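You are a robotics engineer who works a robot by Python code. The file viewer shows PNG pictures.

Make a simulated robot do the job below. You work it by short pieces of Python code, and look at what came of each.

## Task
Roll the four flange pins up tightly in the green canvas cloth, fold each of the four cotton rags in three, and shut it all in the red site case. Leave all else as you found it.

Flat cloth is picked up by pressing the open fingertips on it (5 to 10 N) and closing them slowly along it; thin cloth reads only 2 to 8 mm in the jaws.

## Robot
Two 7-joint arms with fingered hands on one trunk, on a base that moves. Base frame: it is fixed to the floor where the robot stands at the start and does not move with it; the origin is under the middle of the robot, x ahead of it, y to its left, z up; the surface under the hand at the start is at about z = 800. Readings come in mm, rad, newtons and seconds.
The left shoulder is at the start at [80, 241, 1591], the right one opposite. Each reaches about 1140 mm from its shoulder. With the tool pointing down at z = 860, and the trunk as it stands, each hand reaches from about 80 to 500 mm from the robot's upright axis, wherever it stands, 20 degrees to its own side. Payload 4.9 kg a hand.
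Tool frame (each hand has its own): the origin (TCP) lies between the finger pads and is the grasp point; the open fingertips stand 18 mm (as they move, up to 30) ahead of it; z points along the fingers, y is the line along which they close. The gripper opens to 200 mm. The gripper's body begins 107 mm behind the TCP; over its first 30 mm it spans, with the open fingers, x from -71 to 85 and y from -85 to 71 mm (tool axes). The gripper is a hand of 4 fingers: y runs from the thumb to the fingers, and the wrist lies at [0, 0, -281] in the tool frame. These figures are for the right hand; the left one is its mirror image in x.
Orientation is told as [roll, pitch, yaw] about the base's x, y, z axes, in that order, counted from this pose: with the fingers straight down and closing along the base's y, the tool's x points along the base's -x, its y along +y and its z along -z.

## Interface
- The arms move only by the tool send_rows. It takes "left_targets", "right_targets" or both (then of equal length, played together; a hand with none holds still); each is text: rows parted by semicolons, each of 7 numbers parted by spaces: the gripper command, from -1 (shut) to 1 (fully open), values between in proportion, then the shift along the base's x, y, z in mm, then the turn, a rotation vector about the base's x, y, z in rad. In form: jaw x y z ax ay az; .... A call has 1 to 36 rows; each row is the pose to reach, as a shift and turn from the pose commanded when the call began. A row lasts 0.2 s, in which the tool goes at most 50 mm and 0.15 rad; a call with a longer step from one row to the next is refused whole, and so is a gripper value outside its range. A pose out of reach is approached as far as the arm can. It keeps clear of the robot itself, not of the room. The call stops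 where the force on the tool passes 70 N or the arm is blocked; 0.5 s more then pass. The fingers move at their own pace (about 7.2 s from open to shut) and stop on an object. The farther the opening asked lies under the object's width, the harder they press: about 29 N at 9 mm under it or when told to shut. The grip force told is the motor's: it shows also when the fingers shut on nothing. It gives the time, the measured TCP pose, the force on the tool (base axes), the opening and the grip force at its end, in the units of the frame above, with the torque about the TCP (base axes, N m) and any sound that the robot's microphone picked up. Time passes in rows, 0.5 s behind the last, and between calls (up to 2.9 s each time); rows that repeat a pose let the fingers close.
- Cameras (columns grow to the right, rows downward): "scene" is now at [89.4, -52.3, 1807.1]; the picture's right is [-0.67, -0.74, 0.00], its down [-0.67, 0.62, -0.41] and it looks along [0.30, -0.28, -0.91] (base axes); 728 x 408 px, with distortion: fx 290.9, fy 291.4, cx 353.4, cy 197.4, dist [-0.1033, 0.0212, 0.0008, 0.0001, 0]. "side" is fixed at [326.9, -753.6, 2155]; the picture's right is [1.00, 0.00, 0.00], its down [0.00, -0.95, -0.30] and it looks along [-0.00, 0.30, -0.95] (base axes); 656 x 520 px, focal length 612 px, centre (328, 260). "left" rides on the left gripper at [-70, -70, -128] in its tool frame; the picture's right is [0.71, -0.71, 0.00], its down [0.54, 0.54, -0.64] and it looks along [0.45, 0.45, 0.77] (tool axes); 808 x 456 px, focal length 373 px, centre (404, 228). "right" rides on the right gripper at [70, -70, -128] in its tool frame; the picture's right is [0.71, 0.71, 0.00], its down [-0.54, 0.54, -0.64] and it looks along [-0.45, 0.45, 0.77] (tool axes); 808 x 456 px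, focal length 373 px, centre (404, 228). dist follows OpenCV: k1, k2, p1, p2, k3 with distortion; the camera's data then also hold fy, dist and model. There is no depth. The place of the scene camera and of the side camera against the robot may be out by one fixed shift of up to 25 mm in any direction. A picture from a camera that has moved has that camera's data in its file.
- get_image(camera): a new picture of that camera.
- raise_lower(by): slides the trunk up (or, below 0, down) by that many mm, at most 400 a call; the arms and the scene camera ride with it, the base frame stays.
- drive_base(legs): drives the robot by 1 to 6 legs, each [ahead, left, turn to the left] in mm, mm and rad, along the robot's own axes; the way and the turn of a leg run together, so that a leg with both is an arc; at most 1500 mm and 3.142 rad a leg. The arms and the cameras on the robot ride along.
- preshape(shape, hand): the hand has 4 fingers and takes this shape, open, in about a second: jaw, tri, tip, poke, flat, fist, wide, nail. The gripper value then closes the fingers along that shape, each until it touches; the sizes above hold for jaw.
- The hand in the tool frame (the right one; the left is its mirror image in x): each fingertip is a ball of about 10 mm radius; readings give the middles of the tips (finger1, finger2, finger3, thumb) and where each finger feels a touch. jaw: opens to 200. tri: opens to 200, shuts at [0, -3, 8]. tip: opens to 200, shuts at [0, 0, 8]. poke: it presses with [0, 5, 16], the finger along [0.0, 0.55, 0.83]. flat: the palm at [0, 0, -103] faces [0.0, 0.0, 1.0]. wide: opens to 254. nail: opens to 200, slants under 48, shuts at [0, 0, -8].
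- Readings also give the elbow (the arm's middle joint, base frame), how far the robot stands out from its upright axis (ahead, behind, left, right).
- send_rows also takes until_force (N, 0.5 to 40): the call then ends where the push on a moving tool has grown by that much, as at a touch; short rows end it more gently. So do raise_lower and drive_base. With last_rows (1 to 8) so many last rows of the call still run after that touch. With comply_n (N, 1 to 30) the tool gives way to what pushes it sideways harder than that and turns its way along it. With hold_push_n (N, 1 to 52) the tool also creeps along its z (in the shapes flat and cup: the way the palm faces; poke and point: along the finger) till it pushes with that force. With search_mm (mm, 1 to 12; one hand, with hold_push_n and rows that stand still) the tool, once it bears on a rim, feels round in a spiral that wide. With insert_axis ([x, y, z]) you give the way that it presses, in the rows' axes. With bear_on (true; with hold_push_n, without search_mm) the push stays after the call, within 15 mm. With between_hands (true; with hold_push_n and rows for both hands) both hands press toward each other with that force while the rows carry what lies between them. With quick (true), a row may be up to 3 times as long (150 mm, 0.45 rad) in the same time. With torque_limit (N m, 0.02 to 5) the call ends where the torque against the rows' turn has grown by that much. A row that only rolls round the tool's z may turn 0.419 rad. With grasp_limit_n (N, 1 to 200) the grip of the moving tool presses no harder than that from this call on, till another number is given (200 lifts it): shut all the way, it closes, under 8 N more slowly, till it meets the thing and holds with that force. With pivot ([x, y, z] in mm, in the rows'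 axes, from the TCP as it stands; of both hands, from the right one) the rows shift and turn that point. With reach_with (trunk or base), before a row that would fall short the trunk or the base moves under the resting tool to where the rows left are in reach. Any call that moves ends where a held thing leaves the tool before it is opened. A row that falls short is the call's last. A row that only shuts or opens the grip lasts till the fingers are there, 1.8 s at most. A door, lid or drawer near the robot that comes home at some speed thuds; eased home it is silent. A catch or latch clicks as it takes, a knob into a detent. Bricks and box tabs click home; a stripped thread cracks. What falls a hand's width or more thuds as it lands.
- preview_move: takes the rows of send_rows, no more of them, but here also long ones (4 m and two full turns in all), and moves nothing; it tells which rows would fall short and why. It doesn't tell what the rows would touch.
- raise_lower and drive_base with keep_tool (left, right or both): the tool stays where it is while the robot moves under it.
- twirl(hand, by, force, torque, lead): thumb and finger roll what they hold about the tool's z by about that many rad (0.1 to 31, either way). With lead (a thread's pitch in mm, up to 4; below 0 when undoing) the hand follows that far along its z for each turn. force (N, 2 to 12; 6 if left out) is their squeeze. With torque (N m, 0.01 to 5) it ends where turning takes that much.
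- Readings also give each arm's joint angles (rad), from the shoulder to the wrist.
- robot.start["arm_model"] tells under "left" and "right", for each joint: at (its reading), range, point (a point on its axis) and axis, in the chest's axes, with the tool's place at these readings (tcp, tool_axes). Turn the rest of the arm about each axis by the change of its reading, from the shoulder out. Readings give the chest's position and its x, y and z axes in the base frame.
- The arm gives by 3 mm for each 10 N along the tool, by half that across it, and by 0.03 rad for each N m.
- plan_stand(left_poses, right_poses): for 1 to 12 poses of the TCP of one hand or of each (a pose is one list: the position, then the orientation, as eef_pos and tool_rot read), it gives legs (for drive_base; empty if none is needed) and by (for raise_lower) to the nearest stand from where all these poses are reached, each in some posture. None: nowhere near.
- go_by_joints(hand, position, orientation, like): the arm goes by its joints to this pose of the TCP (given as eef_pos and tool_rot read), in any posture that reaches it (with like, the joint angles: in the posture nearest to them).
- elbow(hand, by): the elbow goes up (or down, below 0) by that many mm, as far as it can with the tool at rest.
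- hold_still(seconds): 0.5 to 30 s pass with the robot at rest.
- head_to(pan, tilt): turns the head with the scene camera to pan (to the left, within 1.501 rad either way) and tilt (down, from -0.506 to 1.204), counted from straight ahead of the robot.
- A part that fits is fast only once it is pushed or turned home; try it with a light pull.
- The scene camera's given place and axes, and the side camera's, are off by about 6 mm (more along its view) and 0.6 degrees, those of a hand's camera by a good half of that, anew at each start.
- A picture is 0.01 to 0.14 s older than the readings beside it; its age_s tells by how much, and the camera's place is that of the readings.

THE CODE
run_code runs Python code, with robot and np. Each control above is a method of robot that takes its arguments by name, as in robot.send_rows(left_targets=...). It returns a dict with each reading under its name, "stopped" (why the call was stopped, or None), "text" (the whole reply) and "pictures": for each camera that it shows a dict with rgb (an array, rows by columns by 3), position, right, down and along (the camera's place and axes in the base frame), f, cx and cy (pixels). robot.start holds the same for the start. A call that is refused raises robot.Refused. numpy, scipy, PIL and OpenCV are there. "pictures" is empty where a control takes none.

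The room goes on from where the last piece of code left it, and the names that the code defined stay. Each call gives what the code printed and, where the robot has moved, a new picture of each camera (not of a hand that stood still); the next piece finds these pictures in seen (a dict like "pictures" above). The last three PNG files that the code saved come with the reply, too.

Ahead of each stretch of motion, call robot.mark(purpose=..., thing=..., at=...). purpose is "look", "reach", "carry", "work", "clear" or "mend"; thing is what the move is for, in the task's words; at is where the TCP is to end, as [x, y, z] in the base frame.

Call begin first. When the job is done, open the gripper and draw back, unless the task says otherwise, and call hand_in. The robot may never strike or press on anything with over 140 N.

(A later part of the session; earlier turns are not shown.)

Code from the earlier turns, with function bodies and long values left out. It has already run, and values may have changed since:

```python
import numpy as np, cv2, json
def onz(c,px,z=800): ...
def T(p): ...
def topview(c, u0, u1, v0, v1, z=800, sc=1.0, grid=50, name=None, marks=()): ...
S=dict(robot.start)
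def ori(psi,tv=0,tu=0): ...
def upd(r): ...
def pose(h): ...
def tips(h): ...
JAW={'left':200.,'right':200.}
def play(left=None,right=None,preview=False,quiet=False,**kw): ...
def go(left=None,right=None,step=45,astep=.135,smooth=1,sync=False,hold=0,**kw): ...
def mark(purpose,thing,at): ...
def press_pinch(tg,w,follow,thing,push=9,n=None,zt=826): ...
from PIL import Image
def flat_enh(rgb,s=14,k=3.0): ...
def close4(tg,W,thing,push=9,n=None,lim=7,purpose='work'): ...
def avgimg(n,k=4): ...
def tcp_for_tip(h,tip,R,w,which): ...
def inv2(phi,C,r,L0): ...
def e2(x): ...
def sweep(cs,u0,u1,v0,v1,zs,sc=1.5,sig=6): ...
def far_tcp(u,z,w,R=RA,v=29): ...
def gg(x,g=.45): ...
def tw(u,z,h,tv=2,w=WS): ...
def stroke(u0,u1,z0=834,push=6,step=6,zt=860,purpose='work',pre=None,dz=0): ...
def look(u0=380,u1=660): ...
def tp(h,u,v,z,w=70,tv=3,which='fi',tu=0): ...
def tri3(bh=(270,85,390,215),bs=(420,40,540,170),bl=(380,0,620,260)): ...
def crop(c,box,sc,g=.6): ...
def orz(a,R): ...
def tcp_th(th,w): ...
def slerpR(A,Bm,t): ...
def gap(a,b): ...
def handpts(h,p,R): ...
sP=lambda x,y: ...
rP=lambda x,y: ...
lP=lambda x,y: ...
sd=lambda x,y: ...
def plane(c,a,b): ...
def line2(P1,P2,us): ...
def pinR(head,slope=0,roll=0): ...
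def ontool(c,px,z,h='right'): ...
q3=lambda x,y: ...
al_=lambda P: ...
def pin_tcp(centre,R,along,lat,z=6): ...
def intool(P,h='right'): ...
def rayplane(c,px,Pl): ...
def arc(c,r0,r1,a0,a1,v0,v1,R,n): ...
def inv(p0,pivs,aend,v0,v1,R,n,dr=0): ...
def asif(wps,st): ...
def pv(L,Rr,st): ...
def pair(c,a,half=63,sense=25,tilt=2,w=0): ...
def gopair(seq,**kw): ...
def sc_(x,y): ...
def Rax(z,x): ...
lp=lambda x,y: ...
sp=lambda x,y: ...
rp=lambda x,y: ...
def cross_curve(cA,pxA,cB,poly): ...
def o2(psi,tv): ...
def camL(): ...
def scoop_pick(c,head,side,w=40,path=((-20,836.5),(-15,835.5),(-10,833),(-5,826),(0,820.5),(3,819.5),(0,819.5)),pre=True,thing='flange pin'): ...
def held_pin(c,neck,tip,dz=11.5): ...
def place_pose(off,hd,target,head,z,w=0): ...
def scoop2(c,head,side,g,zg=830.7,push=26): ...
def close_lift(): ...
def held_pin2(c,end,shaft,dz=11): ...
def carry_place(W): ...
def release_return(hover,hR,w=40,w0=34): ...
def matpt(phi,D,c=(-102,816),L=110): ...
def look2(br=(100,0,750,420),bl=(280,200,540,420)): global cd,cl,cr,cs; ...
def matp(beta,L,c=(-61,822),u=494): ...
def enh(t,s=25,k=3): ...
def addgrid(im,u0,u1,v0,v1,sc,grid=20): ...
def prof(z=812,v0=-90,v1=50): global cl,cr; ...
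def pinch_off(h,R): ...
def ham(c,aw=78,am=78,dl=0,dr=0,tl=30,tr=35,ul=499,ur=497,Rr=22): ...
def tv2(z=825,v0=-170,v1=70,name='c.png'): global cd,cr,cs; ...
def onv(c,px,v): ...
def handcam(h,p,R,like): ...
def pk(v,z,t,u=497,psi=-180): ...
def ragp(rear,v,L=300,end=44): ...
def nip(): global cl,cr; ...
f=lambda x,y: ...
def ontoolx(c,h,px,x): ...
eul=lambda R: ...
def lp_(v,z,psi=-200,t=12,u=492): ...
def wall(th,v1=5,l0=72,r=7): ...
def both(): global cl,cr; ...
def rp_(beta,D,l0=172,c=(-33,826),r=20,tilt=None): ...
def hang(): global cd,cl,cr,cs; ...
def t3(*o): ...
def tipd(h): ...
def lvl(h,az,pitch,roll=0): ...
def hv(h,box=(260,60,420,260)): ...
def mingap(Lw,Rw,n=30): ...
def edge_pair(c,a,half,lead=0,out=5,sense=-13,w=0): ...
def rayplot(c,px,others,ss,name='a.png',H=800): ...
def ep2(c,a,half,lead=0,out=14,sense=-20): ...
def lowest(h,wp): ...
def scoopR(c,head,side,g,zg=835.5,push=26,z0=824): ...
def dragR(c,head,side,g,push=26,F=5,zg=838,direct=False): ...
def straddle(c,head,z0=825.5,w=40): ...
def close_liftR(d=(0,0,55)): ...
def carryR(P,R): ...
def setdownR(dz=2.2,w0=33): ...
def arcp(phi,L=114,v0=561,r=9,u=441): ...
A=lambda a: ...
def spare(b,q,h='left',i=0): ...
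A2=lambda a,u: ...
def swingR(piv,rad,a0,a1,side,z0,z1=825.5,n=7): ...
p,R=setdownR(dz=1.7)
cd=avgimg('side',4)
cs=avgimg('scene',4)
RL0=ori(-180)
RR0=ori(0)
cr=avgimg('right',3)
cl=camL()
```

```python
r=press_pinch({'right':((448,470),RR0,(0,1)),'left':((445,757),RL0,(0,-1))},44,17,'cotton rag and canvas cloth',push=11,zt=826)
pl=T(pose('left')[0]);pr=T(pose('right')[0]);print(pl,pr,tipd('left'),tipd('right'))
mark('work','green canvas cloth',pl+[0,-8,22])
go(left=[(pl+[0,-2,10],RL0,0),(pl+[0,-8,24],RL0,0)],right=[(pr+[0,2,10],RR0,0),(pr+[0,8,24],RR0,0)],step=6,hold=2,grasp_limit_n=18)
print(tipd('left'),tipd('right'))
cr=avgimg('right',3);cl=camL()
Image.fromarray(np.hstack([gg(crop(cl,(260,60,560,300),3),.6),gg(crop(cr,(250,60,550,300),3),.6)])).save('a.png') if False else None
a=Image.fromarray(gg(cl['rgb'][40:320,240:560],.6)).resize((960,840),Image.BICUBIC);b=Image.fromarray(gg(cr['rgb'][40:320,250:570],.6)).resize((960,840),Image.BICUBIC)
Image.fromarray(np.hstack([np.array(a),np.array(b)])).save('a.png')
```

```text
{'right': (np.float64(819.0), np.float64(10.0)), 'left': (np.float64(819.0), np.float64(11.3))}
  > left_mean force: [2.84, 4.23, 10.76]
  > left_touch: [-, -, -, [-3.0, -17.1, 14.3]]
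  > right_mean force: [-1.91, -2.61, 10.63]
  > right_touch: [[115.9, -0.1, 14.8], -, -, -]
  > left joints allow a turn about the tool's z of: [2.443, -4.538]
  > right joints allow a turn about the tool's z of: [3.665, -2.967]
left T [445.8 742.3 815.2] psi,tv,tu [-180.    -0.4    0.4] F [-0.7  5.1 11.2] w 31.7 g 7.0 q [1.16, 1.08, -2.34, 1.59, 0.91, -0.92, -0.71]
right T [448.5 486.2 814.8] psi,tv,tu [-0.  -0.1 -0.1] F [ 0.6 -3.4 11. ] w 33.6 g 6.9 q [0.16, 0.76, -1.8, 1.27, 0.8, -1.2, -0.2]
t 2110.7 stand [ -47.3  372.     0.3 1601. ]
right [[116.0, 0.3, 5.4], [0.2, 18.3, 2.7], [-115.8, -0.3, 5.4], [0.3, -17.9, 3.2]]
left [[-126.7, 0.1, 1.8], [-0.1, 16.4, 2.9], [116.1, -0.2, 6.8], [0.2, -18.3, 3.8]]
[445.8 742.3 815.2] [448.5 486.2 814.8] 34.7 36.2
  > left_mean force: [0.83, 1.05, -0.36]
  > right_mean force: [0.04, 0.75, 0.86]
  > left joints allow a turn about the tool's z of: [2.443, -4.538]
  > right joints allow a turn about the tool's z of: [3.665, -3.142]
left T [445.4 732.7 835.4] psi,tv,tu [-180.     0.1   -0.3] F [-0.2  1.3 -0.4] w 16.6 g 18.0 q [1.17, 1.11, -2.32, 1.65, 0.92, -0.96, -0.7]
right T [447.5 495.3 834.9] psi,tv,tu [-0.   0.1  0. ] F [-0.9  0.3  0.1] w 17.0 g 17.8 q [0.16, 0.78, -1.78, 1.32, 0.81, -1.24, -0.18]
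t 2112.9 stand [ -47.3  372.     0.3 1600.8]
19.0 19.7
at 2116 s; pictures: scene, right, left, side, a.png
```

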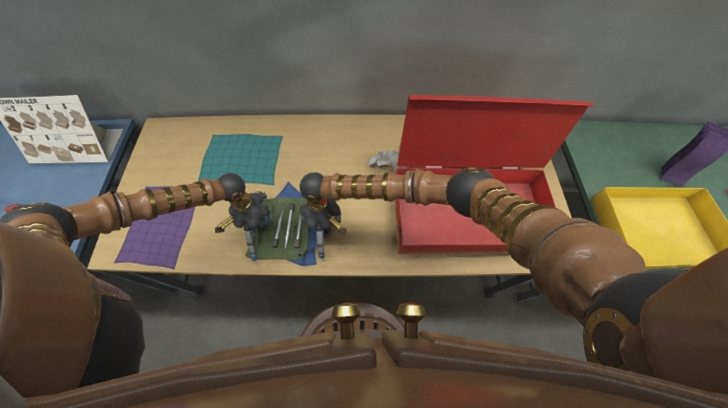

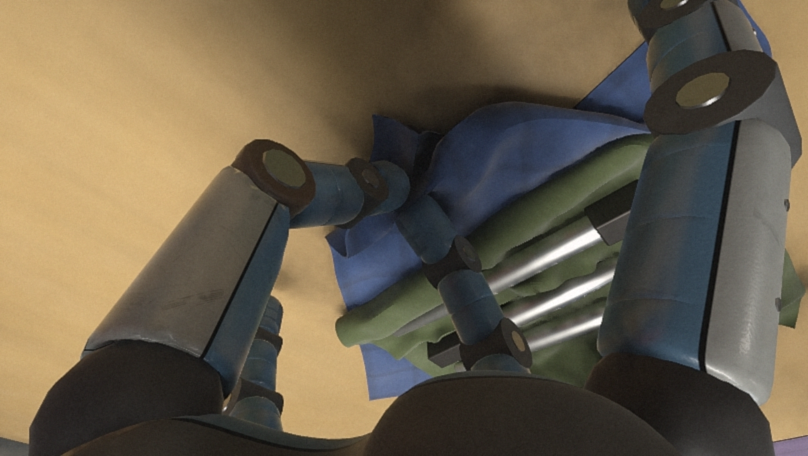

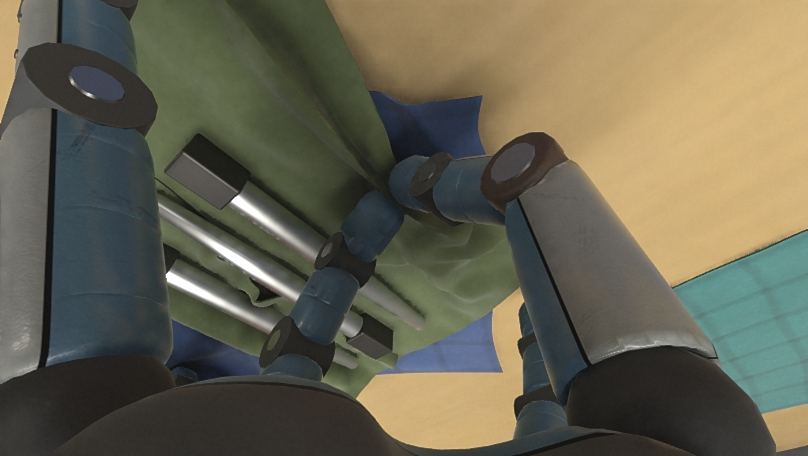

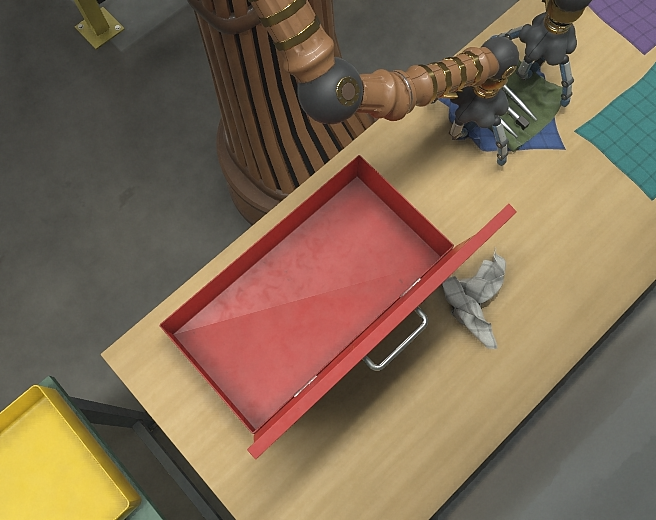

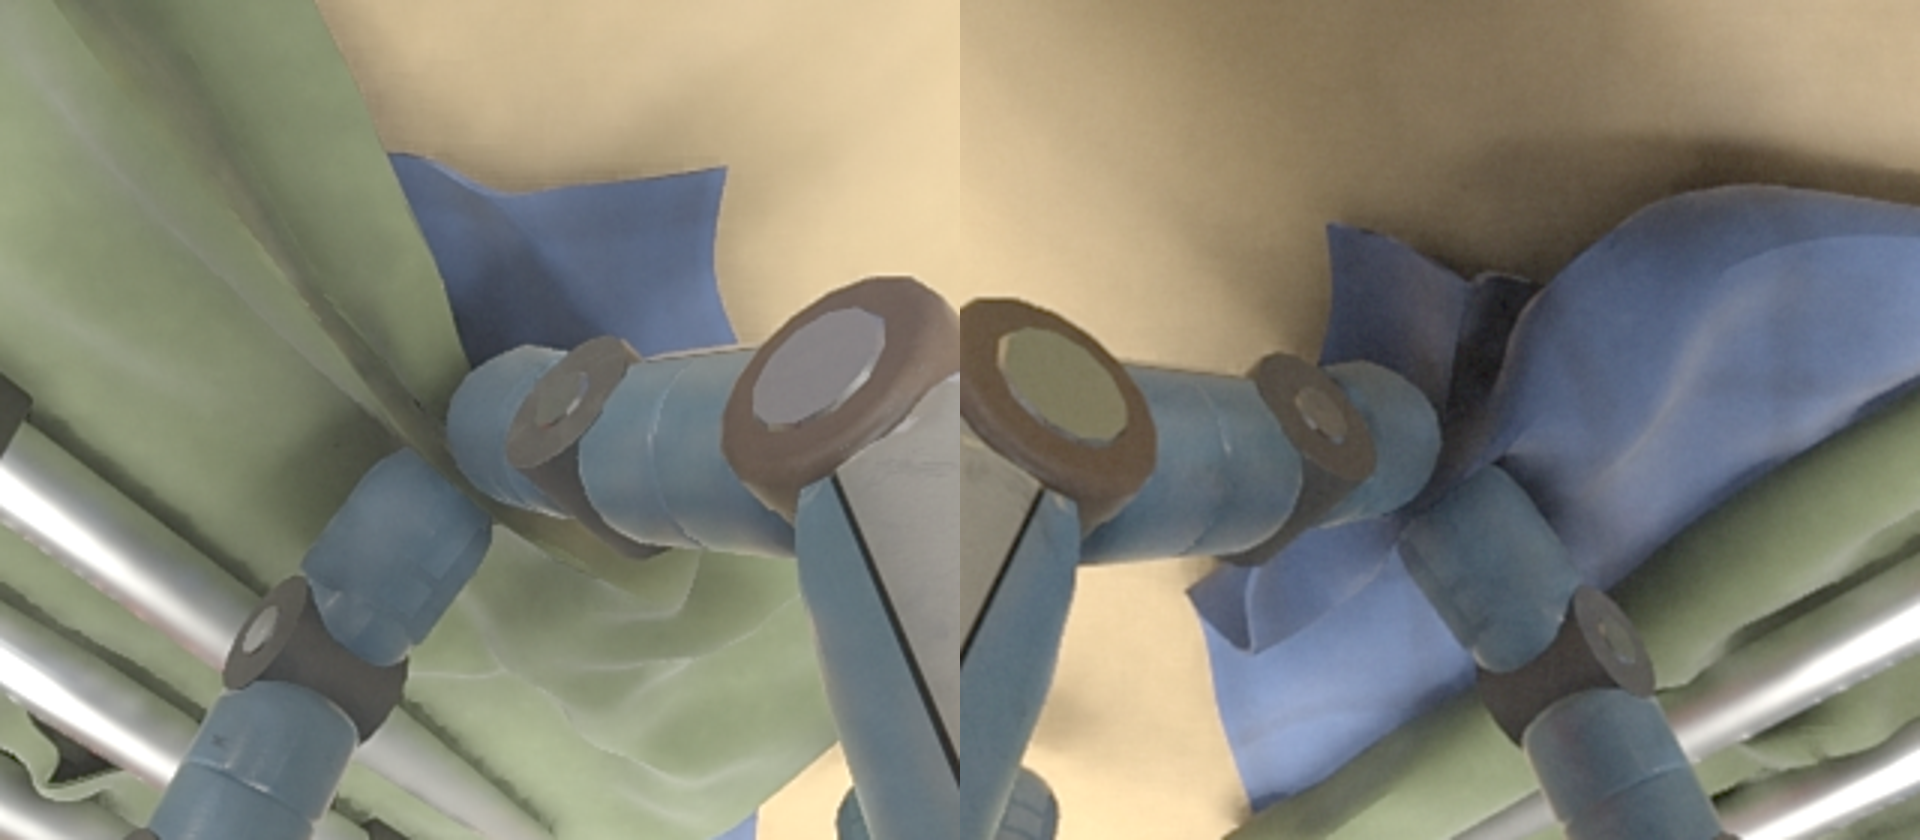

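```python
cd=avgimg('side',4);cs=avgimg('scene',4)
Image.fromarray(np.hstack([gg(topview(c_,330,580,660,840,z=803,sc=3.4,grid=10),.6) for c_ in (cl,cd,cs)])).save('a.png')
print(onz(cl,(481,96),803) if True else 0, T(cl['position']))
```

```text
[876.6 214.1 803. ] [375.1 802.2 963.3]
at 2123 s; pictures: a.png
```

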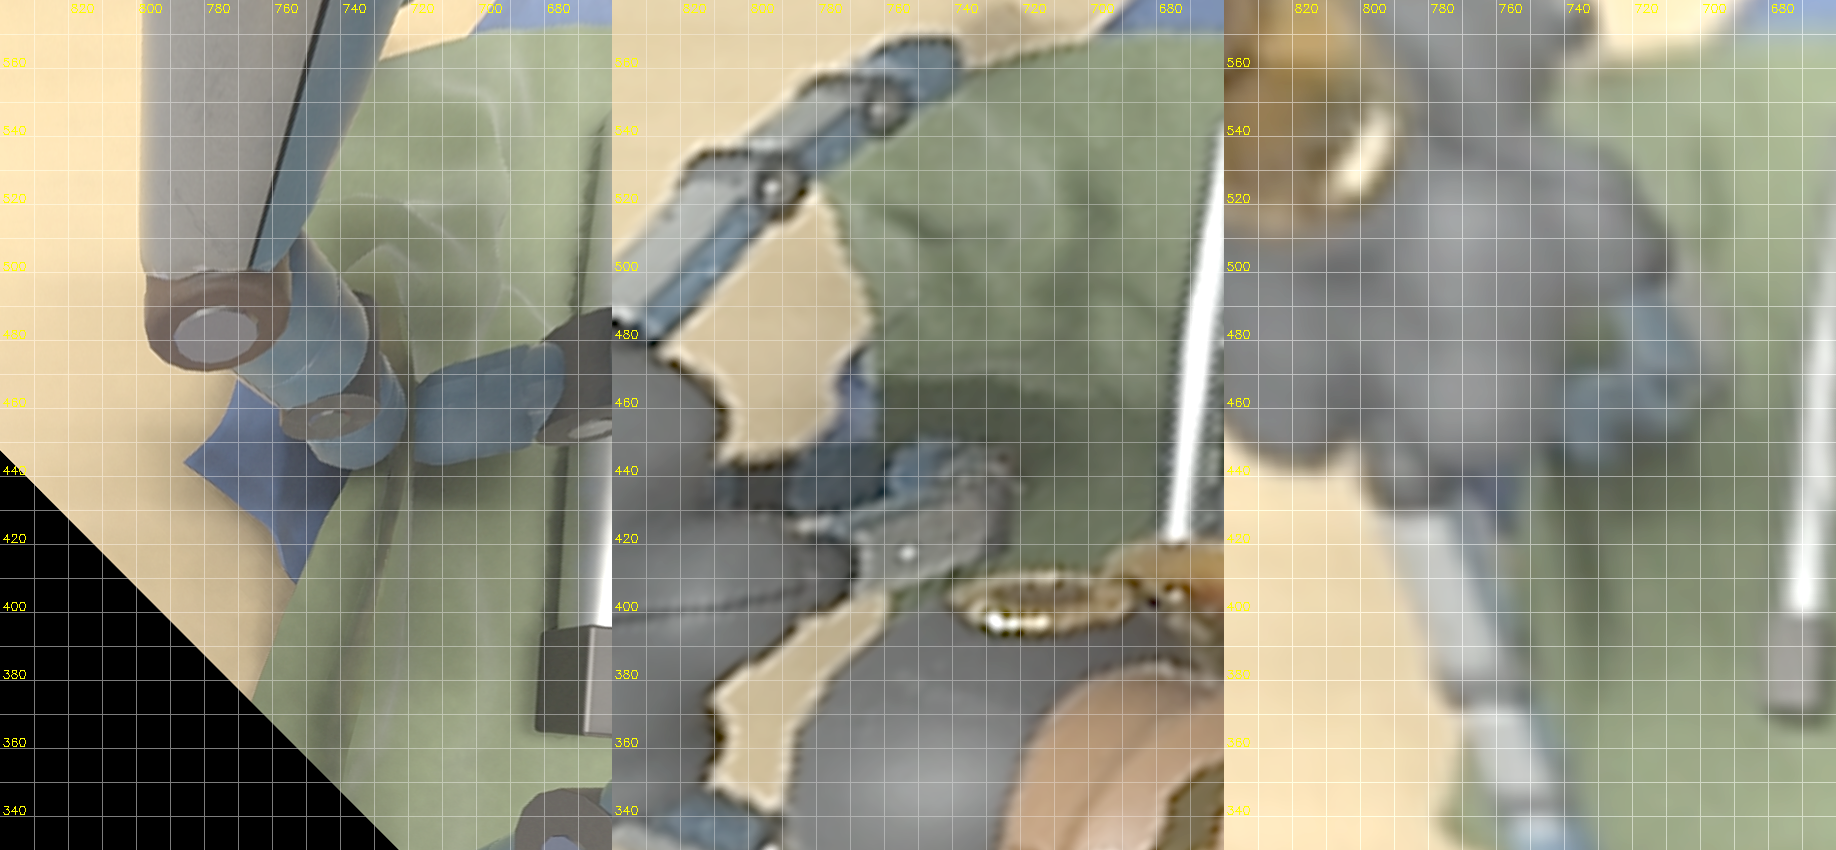

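```python
mark('work','green canvas cloth',(445,716,858))
go(left=[((445,716,858),RL0,0)],step=8,hold=1)
cl=camL();cs=avgimg('scene',4);cd=avgimg('side',4)
Image.fromarray(np.hstack([gg(topview(c_,330,580,660,840,z=803,sc=3.4,grid=10),.6) for c_ in (cl,cd,cs)])).save('a.png');print(tipd('left'))
```

```text
> left joints allow a turn about the tool's z of: [2.618, -4.363]
left T [445.1 715.7 857.5] psi,tv,tu [-180.     0.1   -0.3] F [-1.8  0.7 -2.1] w 16.4 g 18.5 q [1.16, 1.12, -2.3, 1.72, 0.92, -1.0, -0.65]
t 2124.9 stand [ -47.3  372.     0.3 1600.8]
19.0
at 2130 s; pictures: scene, left, side, a.png
```

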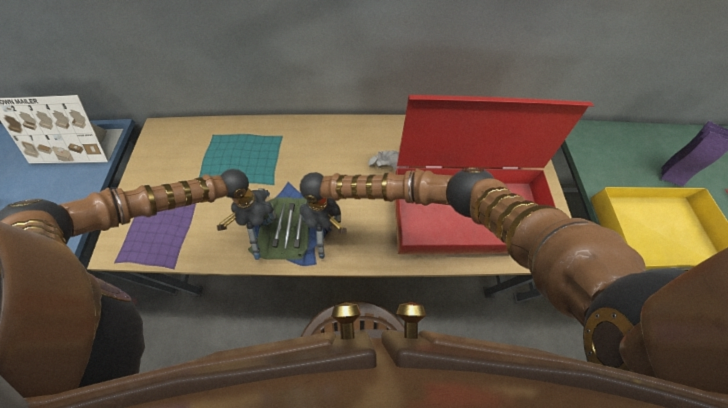

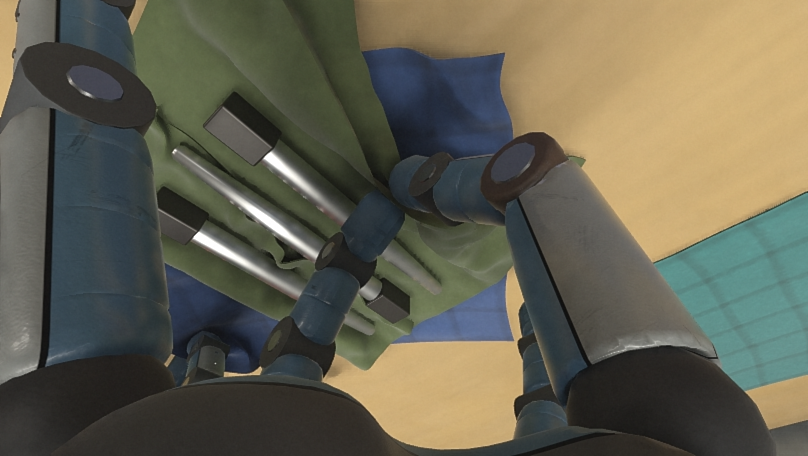

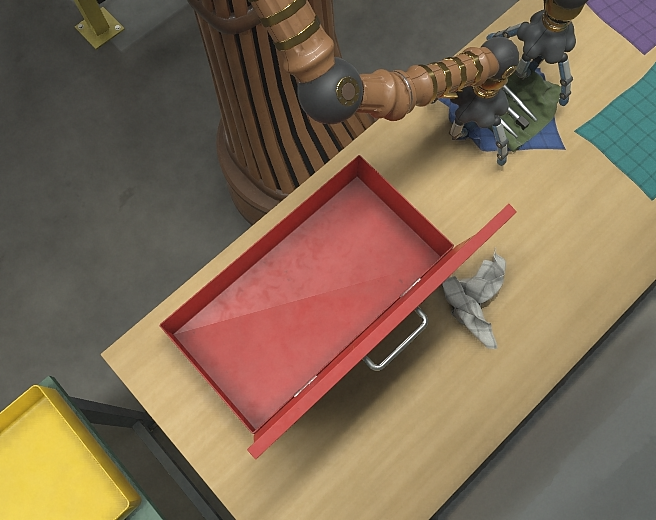

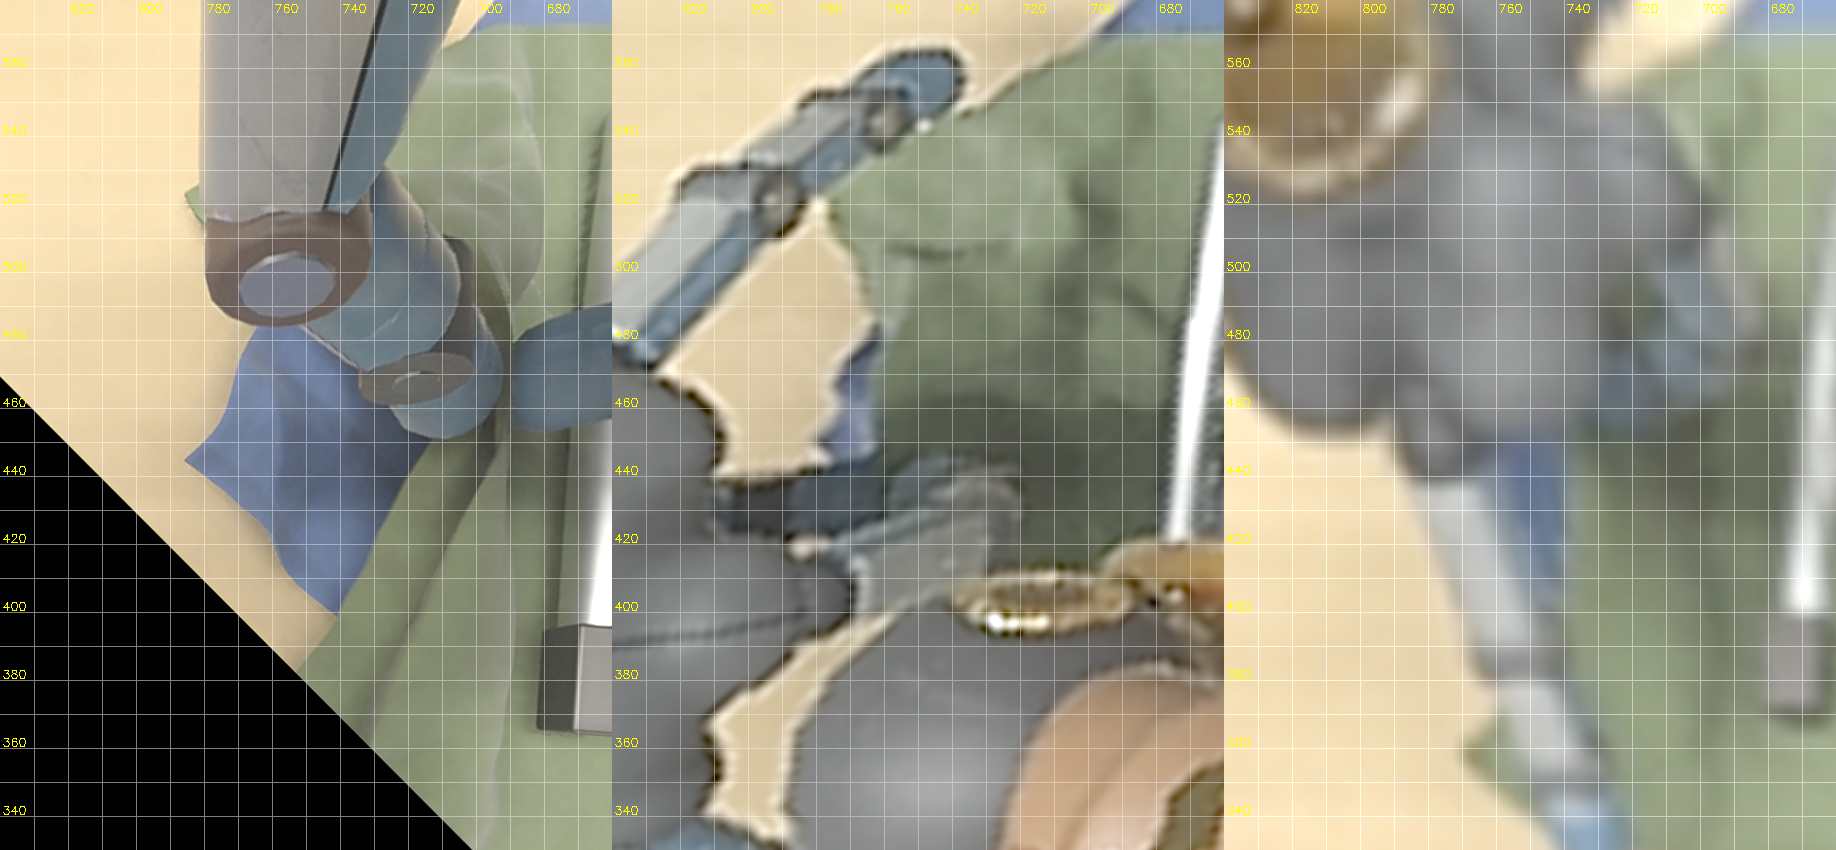

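```python
mark('mend','green canvas cloth',(446,748,836))
go(left=[((445,728,845),RL0,0),((446,737,833),RL0,0)],step=8,quiet=True)
go(left=[((446,738,834),RL0,22),((446,747,838),RL0,46)],step=2,smooth=0,hold=3)
cl=camL();cs=avgimg('scene',4);cd=avgimg('side',4)
Image.fromarray(np.hstack([gg(topview(c_,330,580,660,840,z=805,sc=3.4,grid=10,marks=[(446,780),(446,714)]),.6) for c_ in (cl,cd,cs)])).save('a.png');print(tips('left'))
```

```text
> left_mean force: [-0.58, 1.26, -0.1]
  > right_mean force: [-0.53, 0.77, 0.05]
  > left joints allow a turn about the tool's z of: [2.443, -4.538]
left T [445.7 747.1 838.2] psi,tv,tu [-180.    -0.3    0.1] F [-1.4  0.5 -0.1] w 46.2 g 0.0 q [1.19, 1.12, -2.33, 1.65, 0.92, -0.95, -0.72]
t 2134.7 stand [ -47.3  372.     0.3 1600.8]
[[299.9 746.5 850.5]
 [445.5 714.  830. ]
 [592.2 747.2 851.6]
 [445.7 779.7 829.3]]
at 2135 s; pictures: scene, left, side, a.png
```

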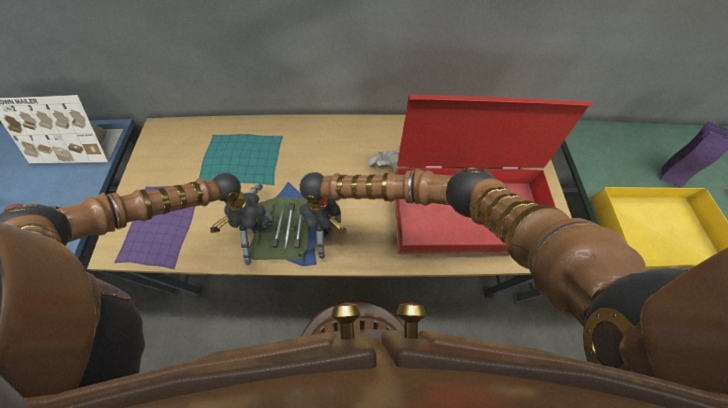

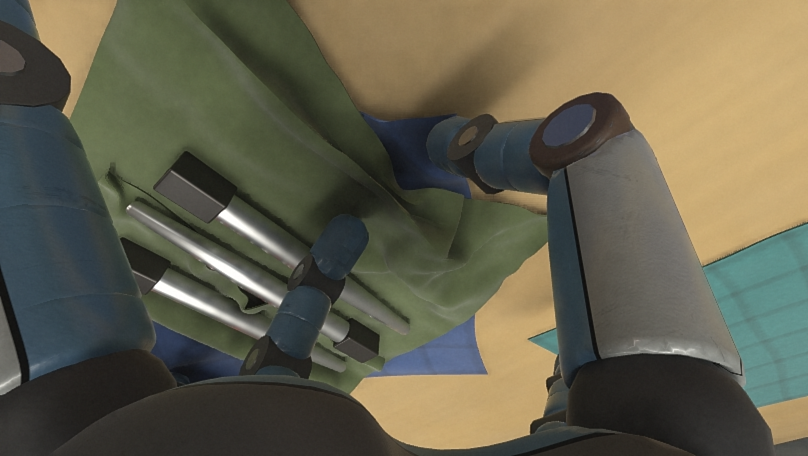

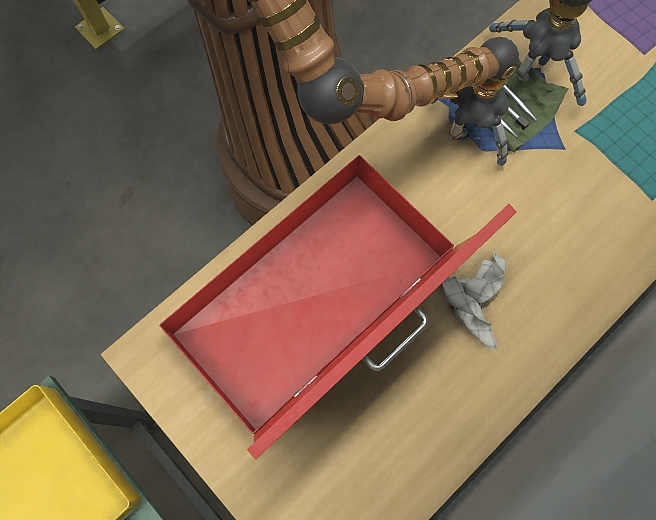

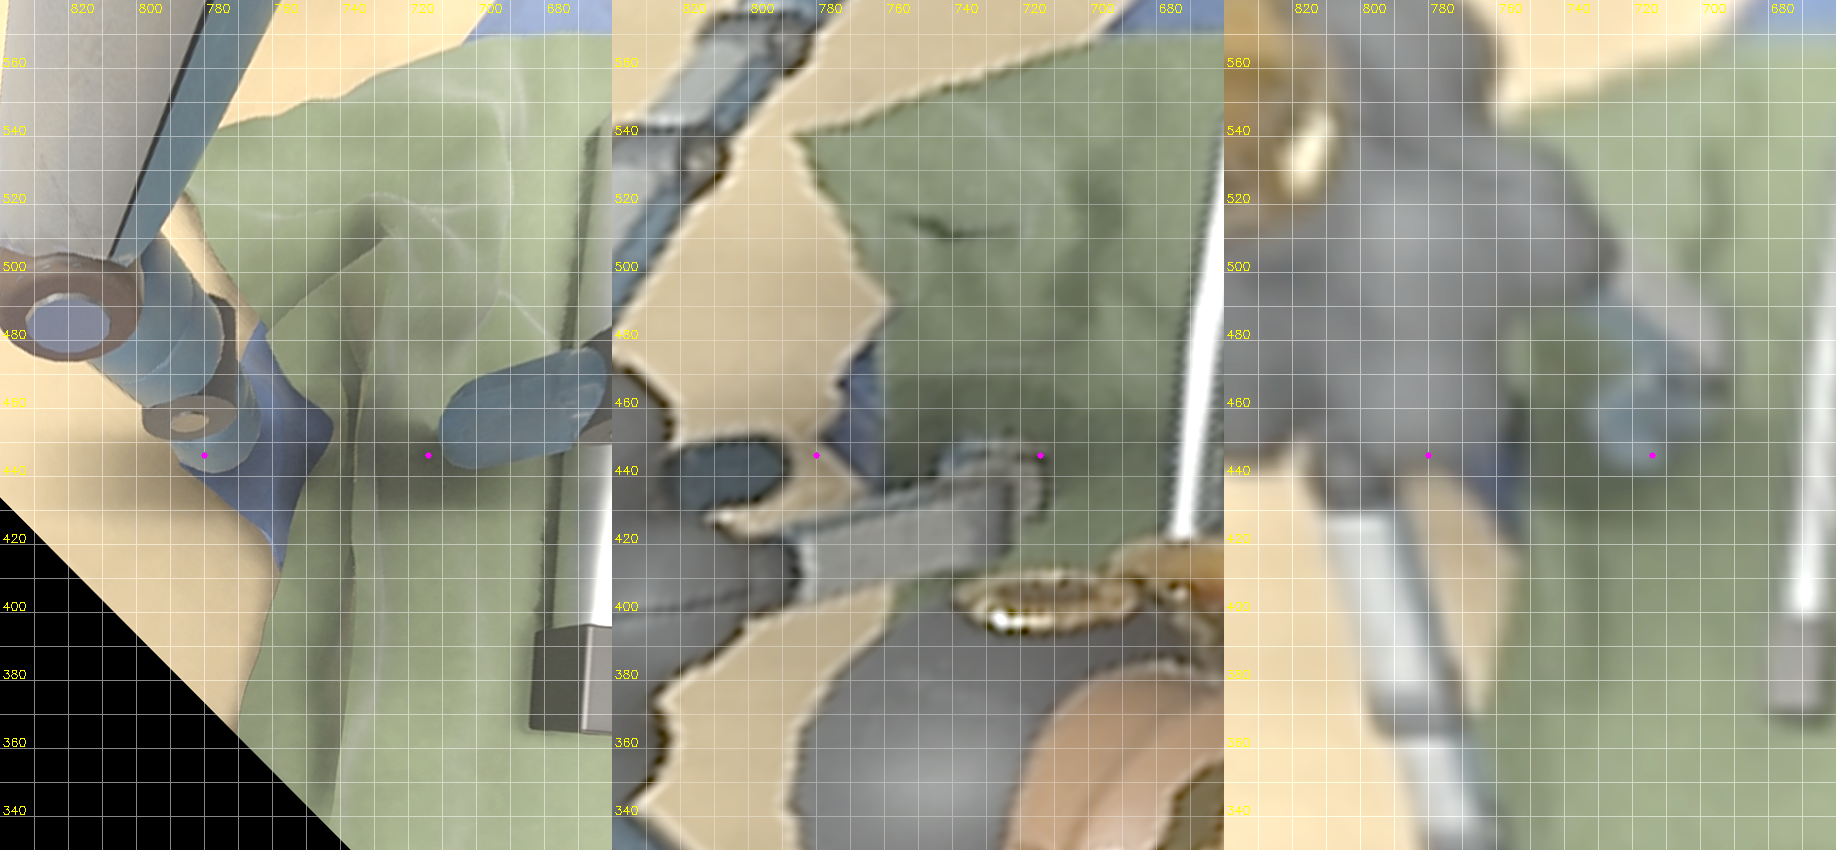

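```python
r=press_pinch({'left':((447,741),RL0,(0,-1))},46,17,'cotton rag and canvas cloth',push=11,zt=827)
p=T(pose('left')[0])
play(left=[(p,RL0,0)]*4,hold_push_n=11,grasp_limit_n=12,quiet=True);print(tipd('left'),S['left_fingertips'])
pl=T(pose('left')[0]);mark('work','green canvas cloth',(446,712,850))
go(left=[(pl+[0,-1,10],RL0,0),((446,714,850),RL0,0)],step=6,hold=2,grasp_limit_n=20)
print(tipd('left'),tipd('right'))
cl=camL();cs=avgimg('scene',4);cd=avgimg('side',4)
Image.fromarray(np.hstack([gg(topview(c_,330,580,660,840,z=805,sc=3.4,grid=10),.6) for c_ in (cl,cd,cs)])).save('a.png')
Image.fromarray(gg(cl['rgb'][20:320,240:560],.6)).resize((960,900),Image.BICUBIC).save('b.png')
```

```text
{'left': (np.float64(819.4), np.float64(12.1))}
  > left_mean force: [1.14, 1.7, 8.98]
  > left_touch: [-, -, -, [-1.9, -2.1, 18.7]]
  > right_mean force: [-0.25, 0.73, -0.43]
  > left joints allow a turn about the tool's z of: [2.443, -4.538]
left T [448.2 724.7 818.5] psi,tv,tu [-180.    -0.2   -0.2] F [-1.   1.5 10.9] w 7.1 g 7.2 q [1.15, 1.07, -2.32, 1.6, 0.9, -0.95, -0.7]
t 2140.1 stand [ -47.3  372.     0.3 1601. ]
left [[-139.5, -0.1, -8.2], [0.6, 21.4, 6.3], [139.5, -0.5, -7.7], [-0.1, 0.5, 7.1]]
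20.5 [[-116.5, 0.2, 6.6], [0.6, 21.4, 6.3], [117.4, 0.2, 6.2], [-0.1, 1.0, 8.3]]
  > left_mean force: [-0.27, 1.31, -0.02]
  > right_mean force: [-0.22, 0.65, -0.43]
  > left joints allow a turn about the tool's z of: [2.618, -4.363]
left T [445.6 713.2 846. ] psi,tv,tu [-180.     0.4    0.3] F [-1.2  0.7  0. ] w 6.3 g 19.5 q [1.15, 1.1, -2.3, 1.69, 0.9, -1.01, -0.66]
t 2143.4 stand [ -47.3  372.     0.3 1600.9]
19.5 19.7
at 2144 s; pictures: scene, left, side, a.png, b.png
```

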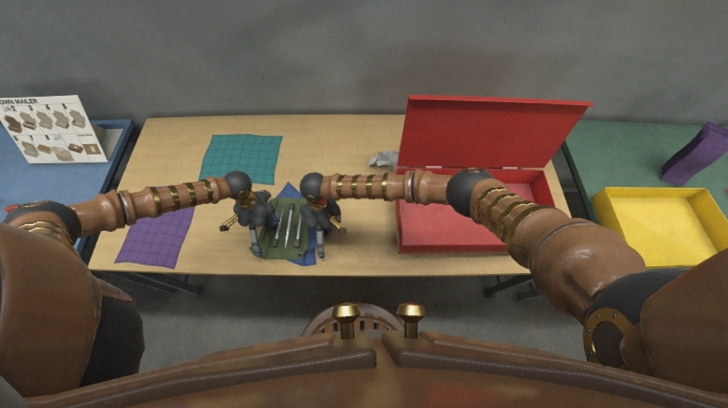

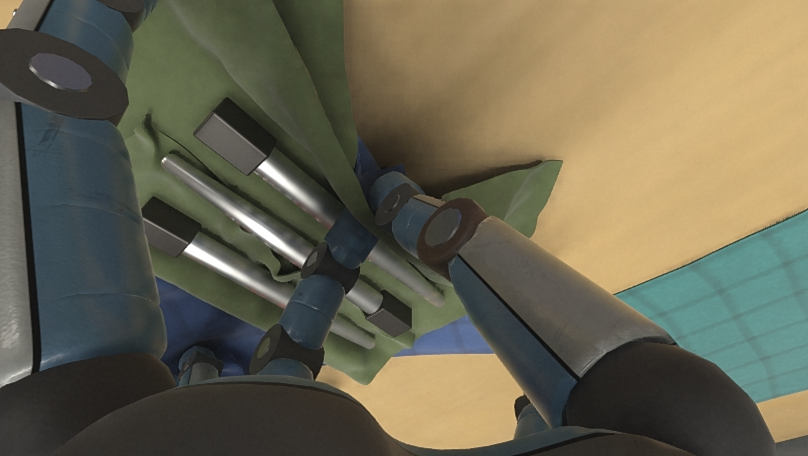

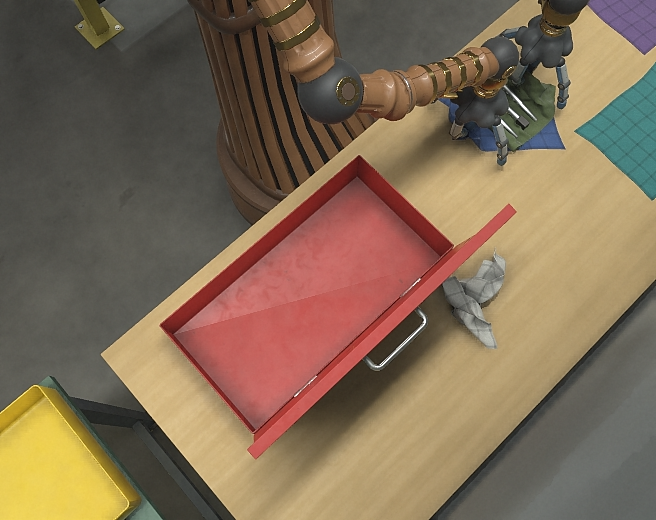

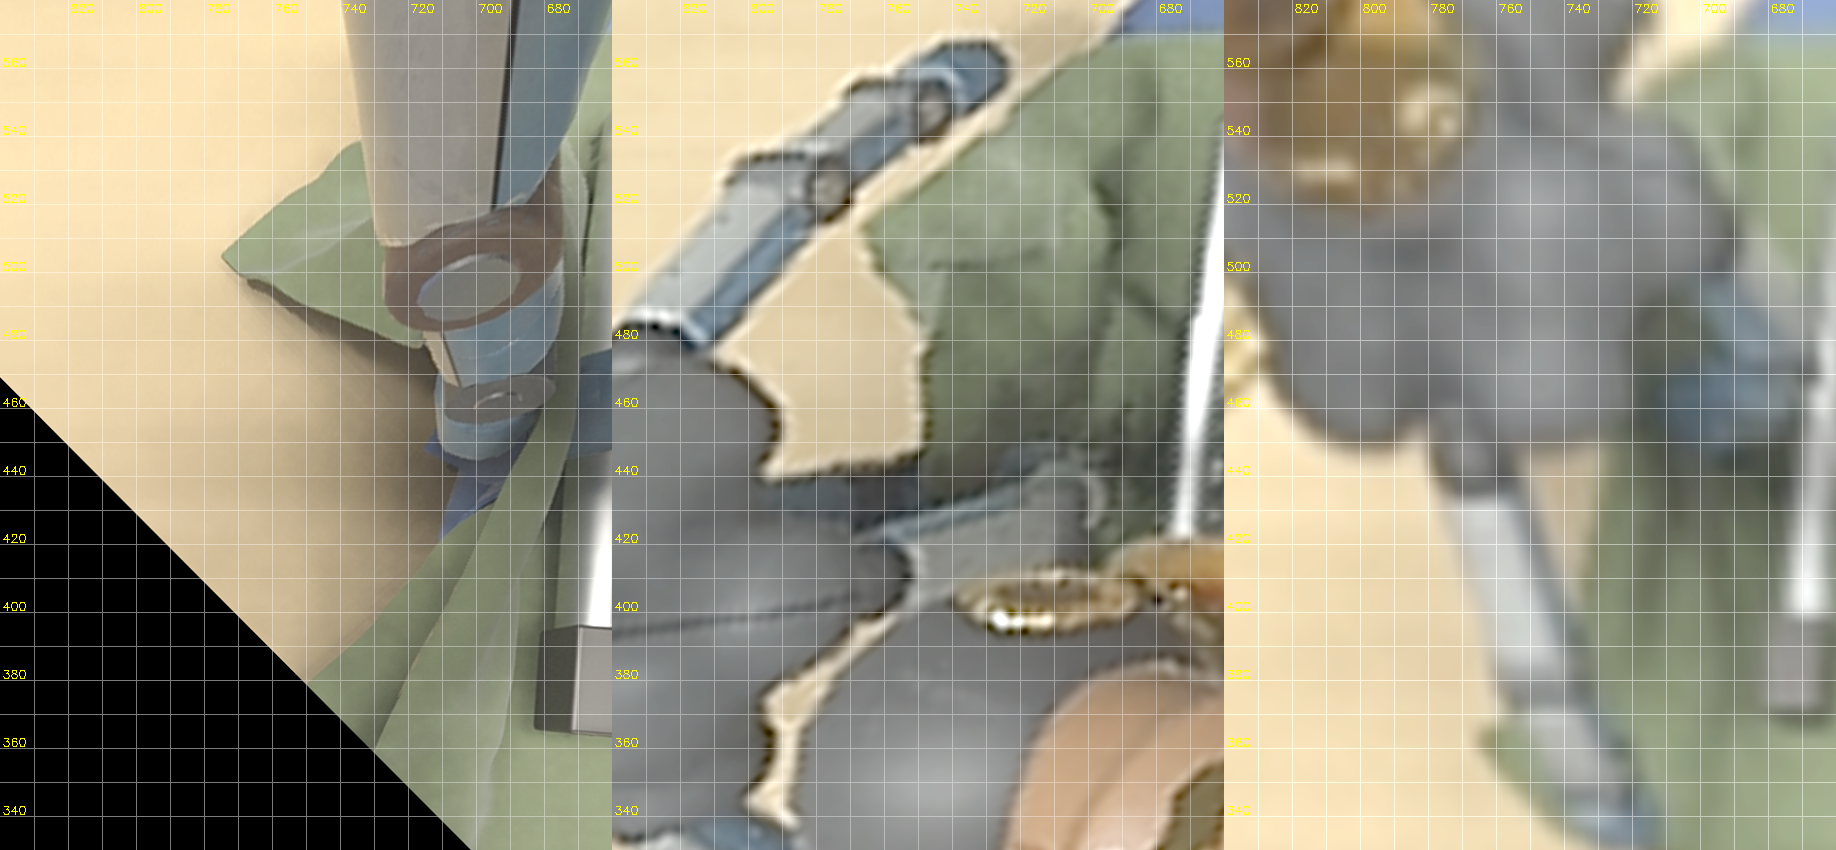

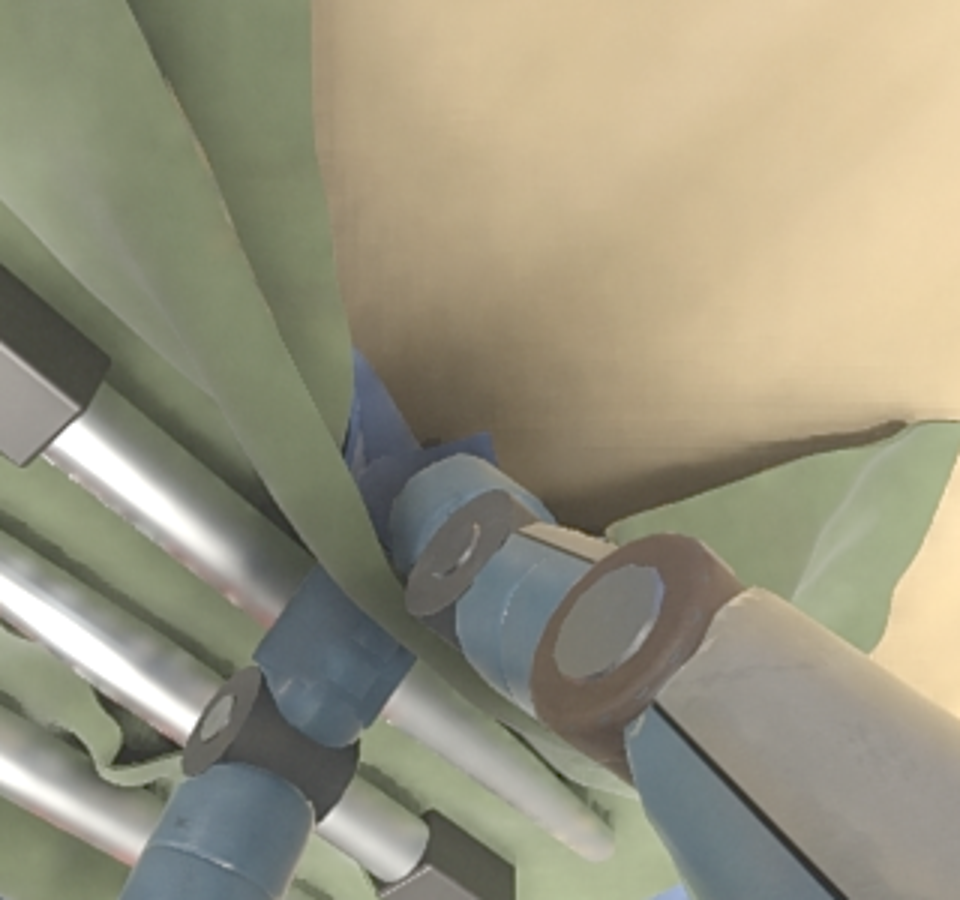

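```python
def nip(h,P,R): return (np.array(P,float)-pinch_off(h,R),R,0)
def RLt(t,psi=-180): return ori(psi,0,-t)
def RRt(t,psi=0): return ori(psi,0,t)
SR,SL=484,728
def Upose(sb,al,v0,zb=803,r=18,u=448):
    a=np.radians(al);wr=r*(np.pi/2-a);A=sb-SR-wr;Bq=SL-sb-wr;z0=zb+r-r*np.sin(a)
    return np.array([u,v0+r*np.cos(a)+Bq*np.sin(a),z0+Bq*np.cos(a)]),np.array([u,v0-r*np.cos(a)-A*np.sin(a),z0+A*np.cos(a)])
print(T(pose('left')[0])+pinch_off('left',RL0),T(pose('right')[0])+pinch_off('right',RR0))
for sb in (583,606,630,673): print(sb,[x.round() for x in Upose(sb,14,590)])
Lw=[nip('left',(447,694,852),RLt(8)),nip('left',(447,668,885),RLt(20)),nip('left',(448,645,917),RLt(30))]
Rw=[nip('right',(448,512,850),RRt(8)),nip('right',(448,526,860),RRt(20)),nip('right',(448,535,865),RRt(30))]
for sb,v0 in ((583,585),(606,590),(640,598),(673,606)):
    a,b=Upose(sb,14,v0);Lw.append(nip('left',a,RLt(30)));Rw.append(nip('right',b,RRt(30)))
print(mingap(Lw,Rw))
r=go(left=Lw,right=Rw,sync=True,preview=True)
```

```text
[445.9 701.5 839.4] [447.3 494.6 831.5]
583 [array([448., 637., 934.]), array([448., 554., 890.])]
606 [array([448., 631., 912.]), array([448., 549., 912.])]
630 [array([448., 625., 889.]), array([448., 543., 935.])]
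673 [array([448., 615., 847.]), array([448., 533., 977.])]
[(97, 205), (95, 200), (93, 194), (90, 188), (88, 182), (85, 175), (83, 169), (81, 162), (80, 156), (78, 150), (77, 144), (77, 138), (76, 133), (74, 129), (73, 125), (69, 119), (61, 112), (52, 103), (45, 95), (41, 87), (39, 83), (39, 82), (44, 85), (49, 92), (55, 101), (59, 112), (66, 125), (76, 139), (83, 150), (86, 153)]
every row is in reach
left fingertips at the last pose, as now bent (base frame): [[695.0, 197.0, 841.0], [760.0, 100.0, 852.0], [853.0, 29.0, 842.0], [772.0, 111.0, 842.0]]
right fingertips at the last pose, as now bent (base frame): [[630.0, 134.0, 974.0], [713.0, 54.0, 982.0], [788.0, -33.0, 974.0], [701.0, 43.0, 970.0]]
at 2144 s; pictures: scene, side
```

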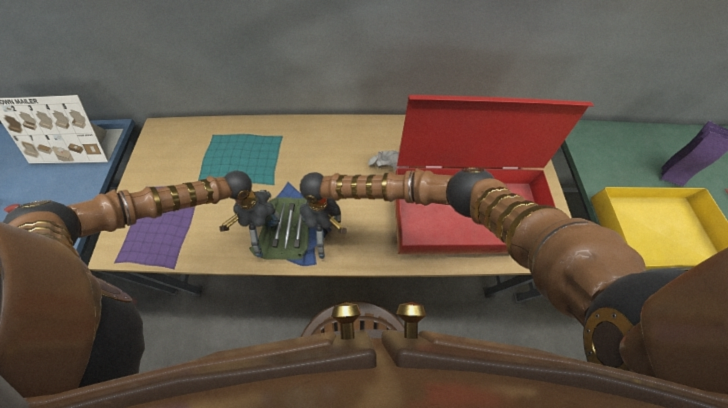

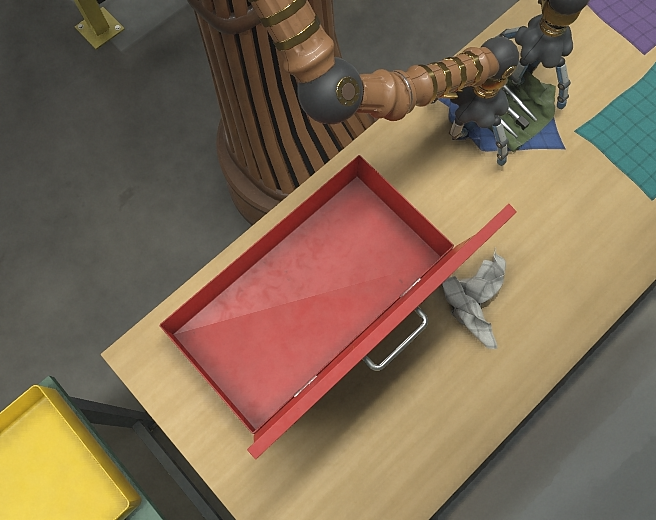

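```python
mark('work','green canvas cloth',(448,650,920))
Lw=[nip('left',(447,694,852),RLt(8)),nip('left',(447,670,885),RLt(22)),nip('left',(448,646,918),RLt(34))]
Rw=[nip('right',(448,512,850),RRt(8)),nip('right',(448,526,860),RRt(22)),nip('right',(448,536,866),RRt(34))]
r=go(left=Lw,right=Rw,sync=True,step=6,astep=.05,hold=3,grasp_limit_n=24)
def look3(g=.55):
    global cl,cr,cs,cd
    cl=camL();cr=avgimg('right',3);cs=avgimg('scene',5);cd=avgimg('side',5)
    Image.fromarray(np.hstack([gg(topview(c_,290,640,470,760,z=820,sc=3,grid=20),.6) for c_ in (cd,cs)])).save('a.png')
    Image.fromarray(np.hstack([gg(cl['rgb'],g),gg(cr['rgb'],g)])).save('b.png')
    print('tipd',tipd('left'),tipd('right'),'nips',(T(pose('left')[0])+pinch_off('left',pose('left')[1])).round(1),(T(pose('right')[0])+pinch_off('right',pose('right')[1])).round(1))
look3()
```

```text
> left_mean force: [-1.56, -0.52, -3.75]
  > right_mean force: [-0.74, 0.09, -0.36]
  > left joints allow a turn about the tool's z of: [1.571, -4.712]
  > right joints allow a turn about the tool's z of: [4.014, -4.712]
left T [447.1 659.3 916.6] psi,tv,tu [179.9   0.1 -34.2] F [-0.7 -1.6 -3.7] w 6.1 g 24.1 q [1.39, 1.07, -2.19, 1.66, 1.61, -0.85, -1.38]
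right T [449.  534.8 868.6] psi,tv,tu [ 0.   0.2 34.2] F [-0.8 -0.5 -0.2] w 16.8 g 24.0 q [0.57, 0.67, -1.88, 1.48, 0.96, -0.77, -0.54]
t 2148.6 stand [ -47.3  372.     0.3 1600.2]
tipd 19.5 20.3 nips [447.4 646.  917.7] [448.5 535.1 864.8]
at 2149 s; pictures: scene, right, left, side, a.png, b.png
```

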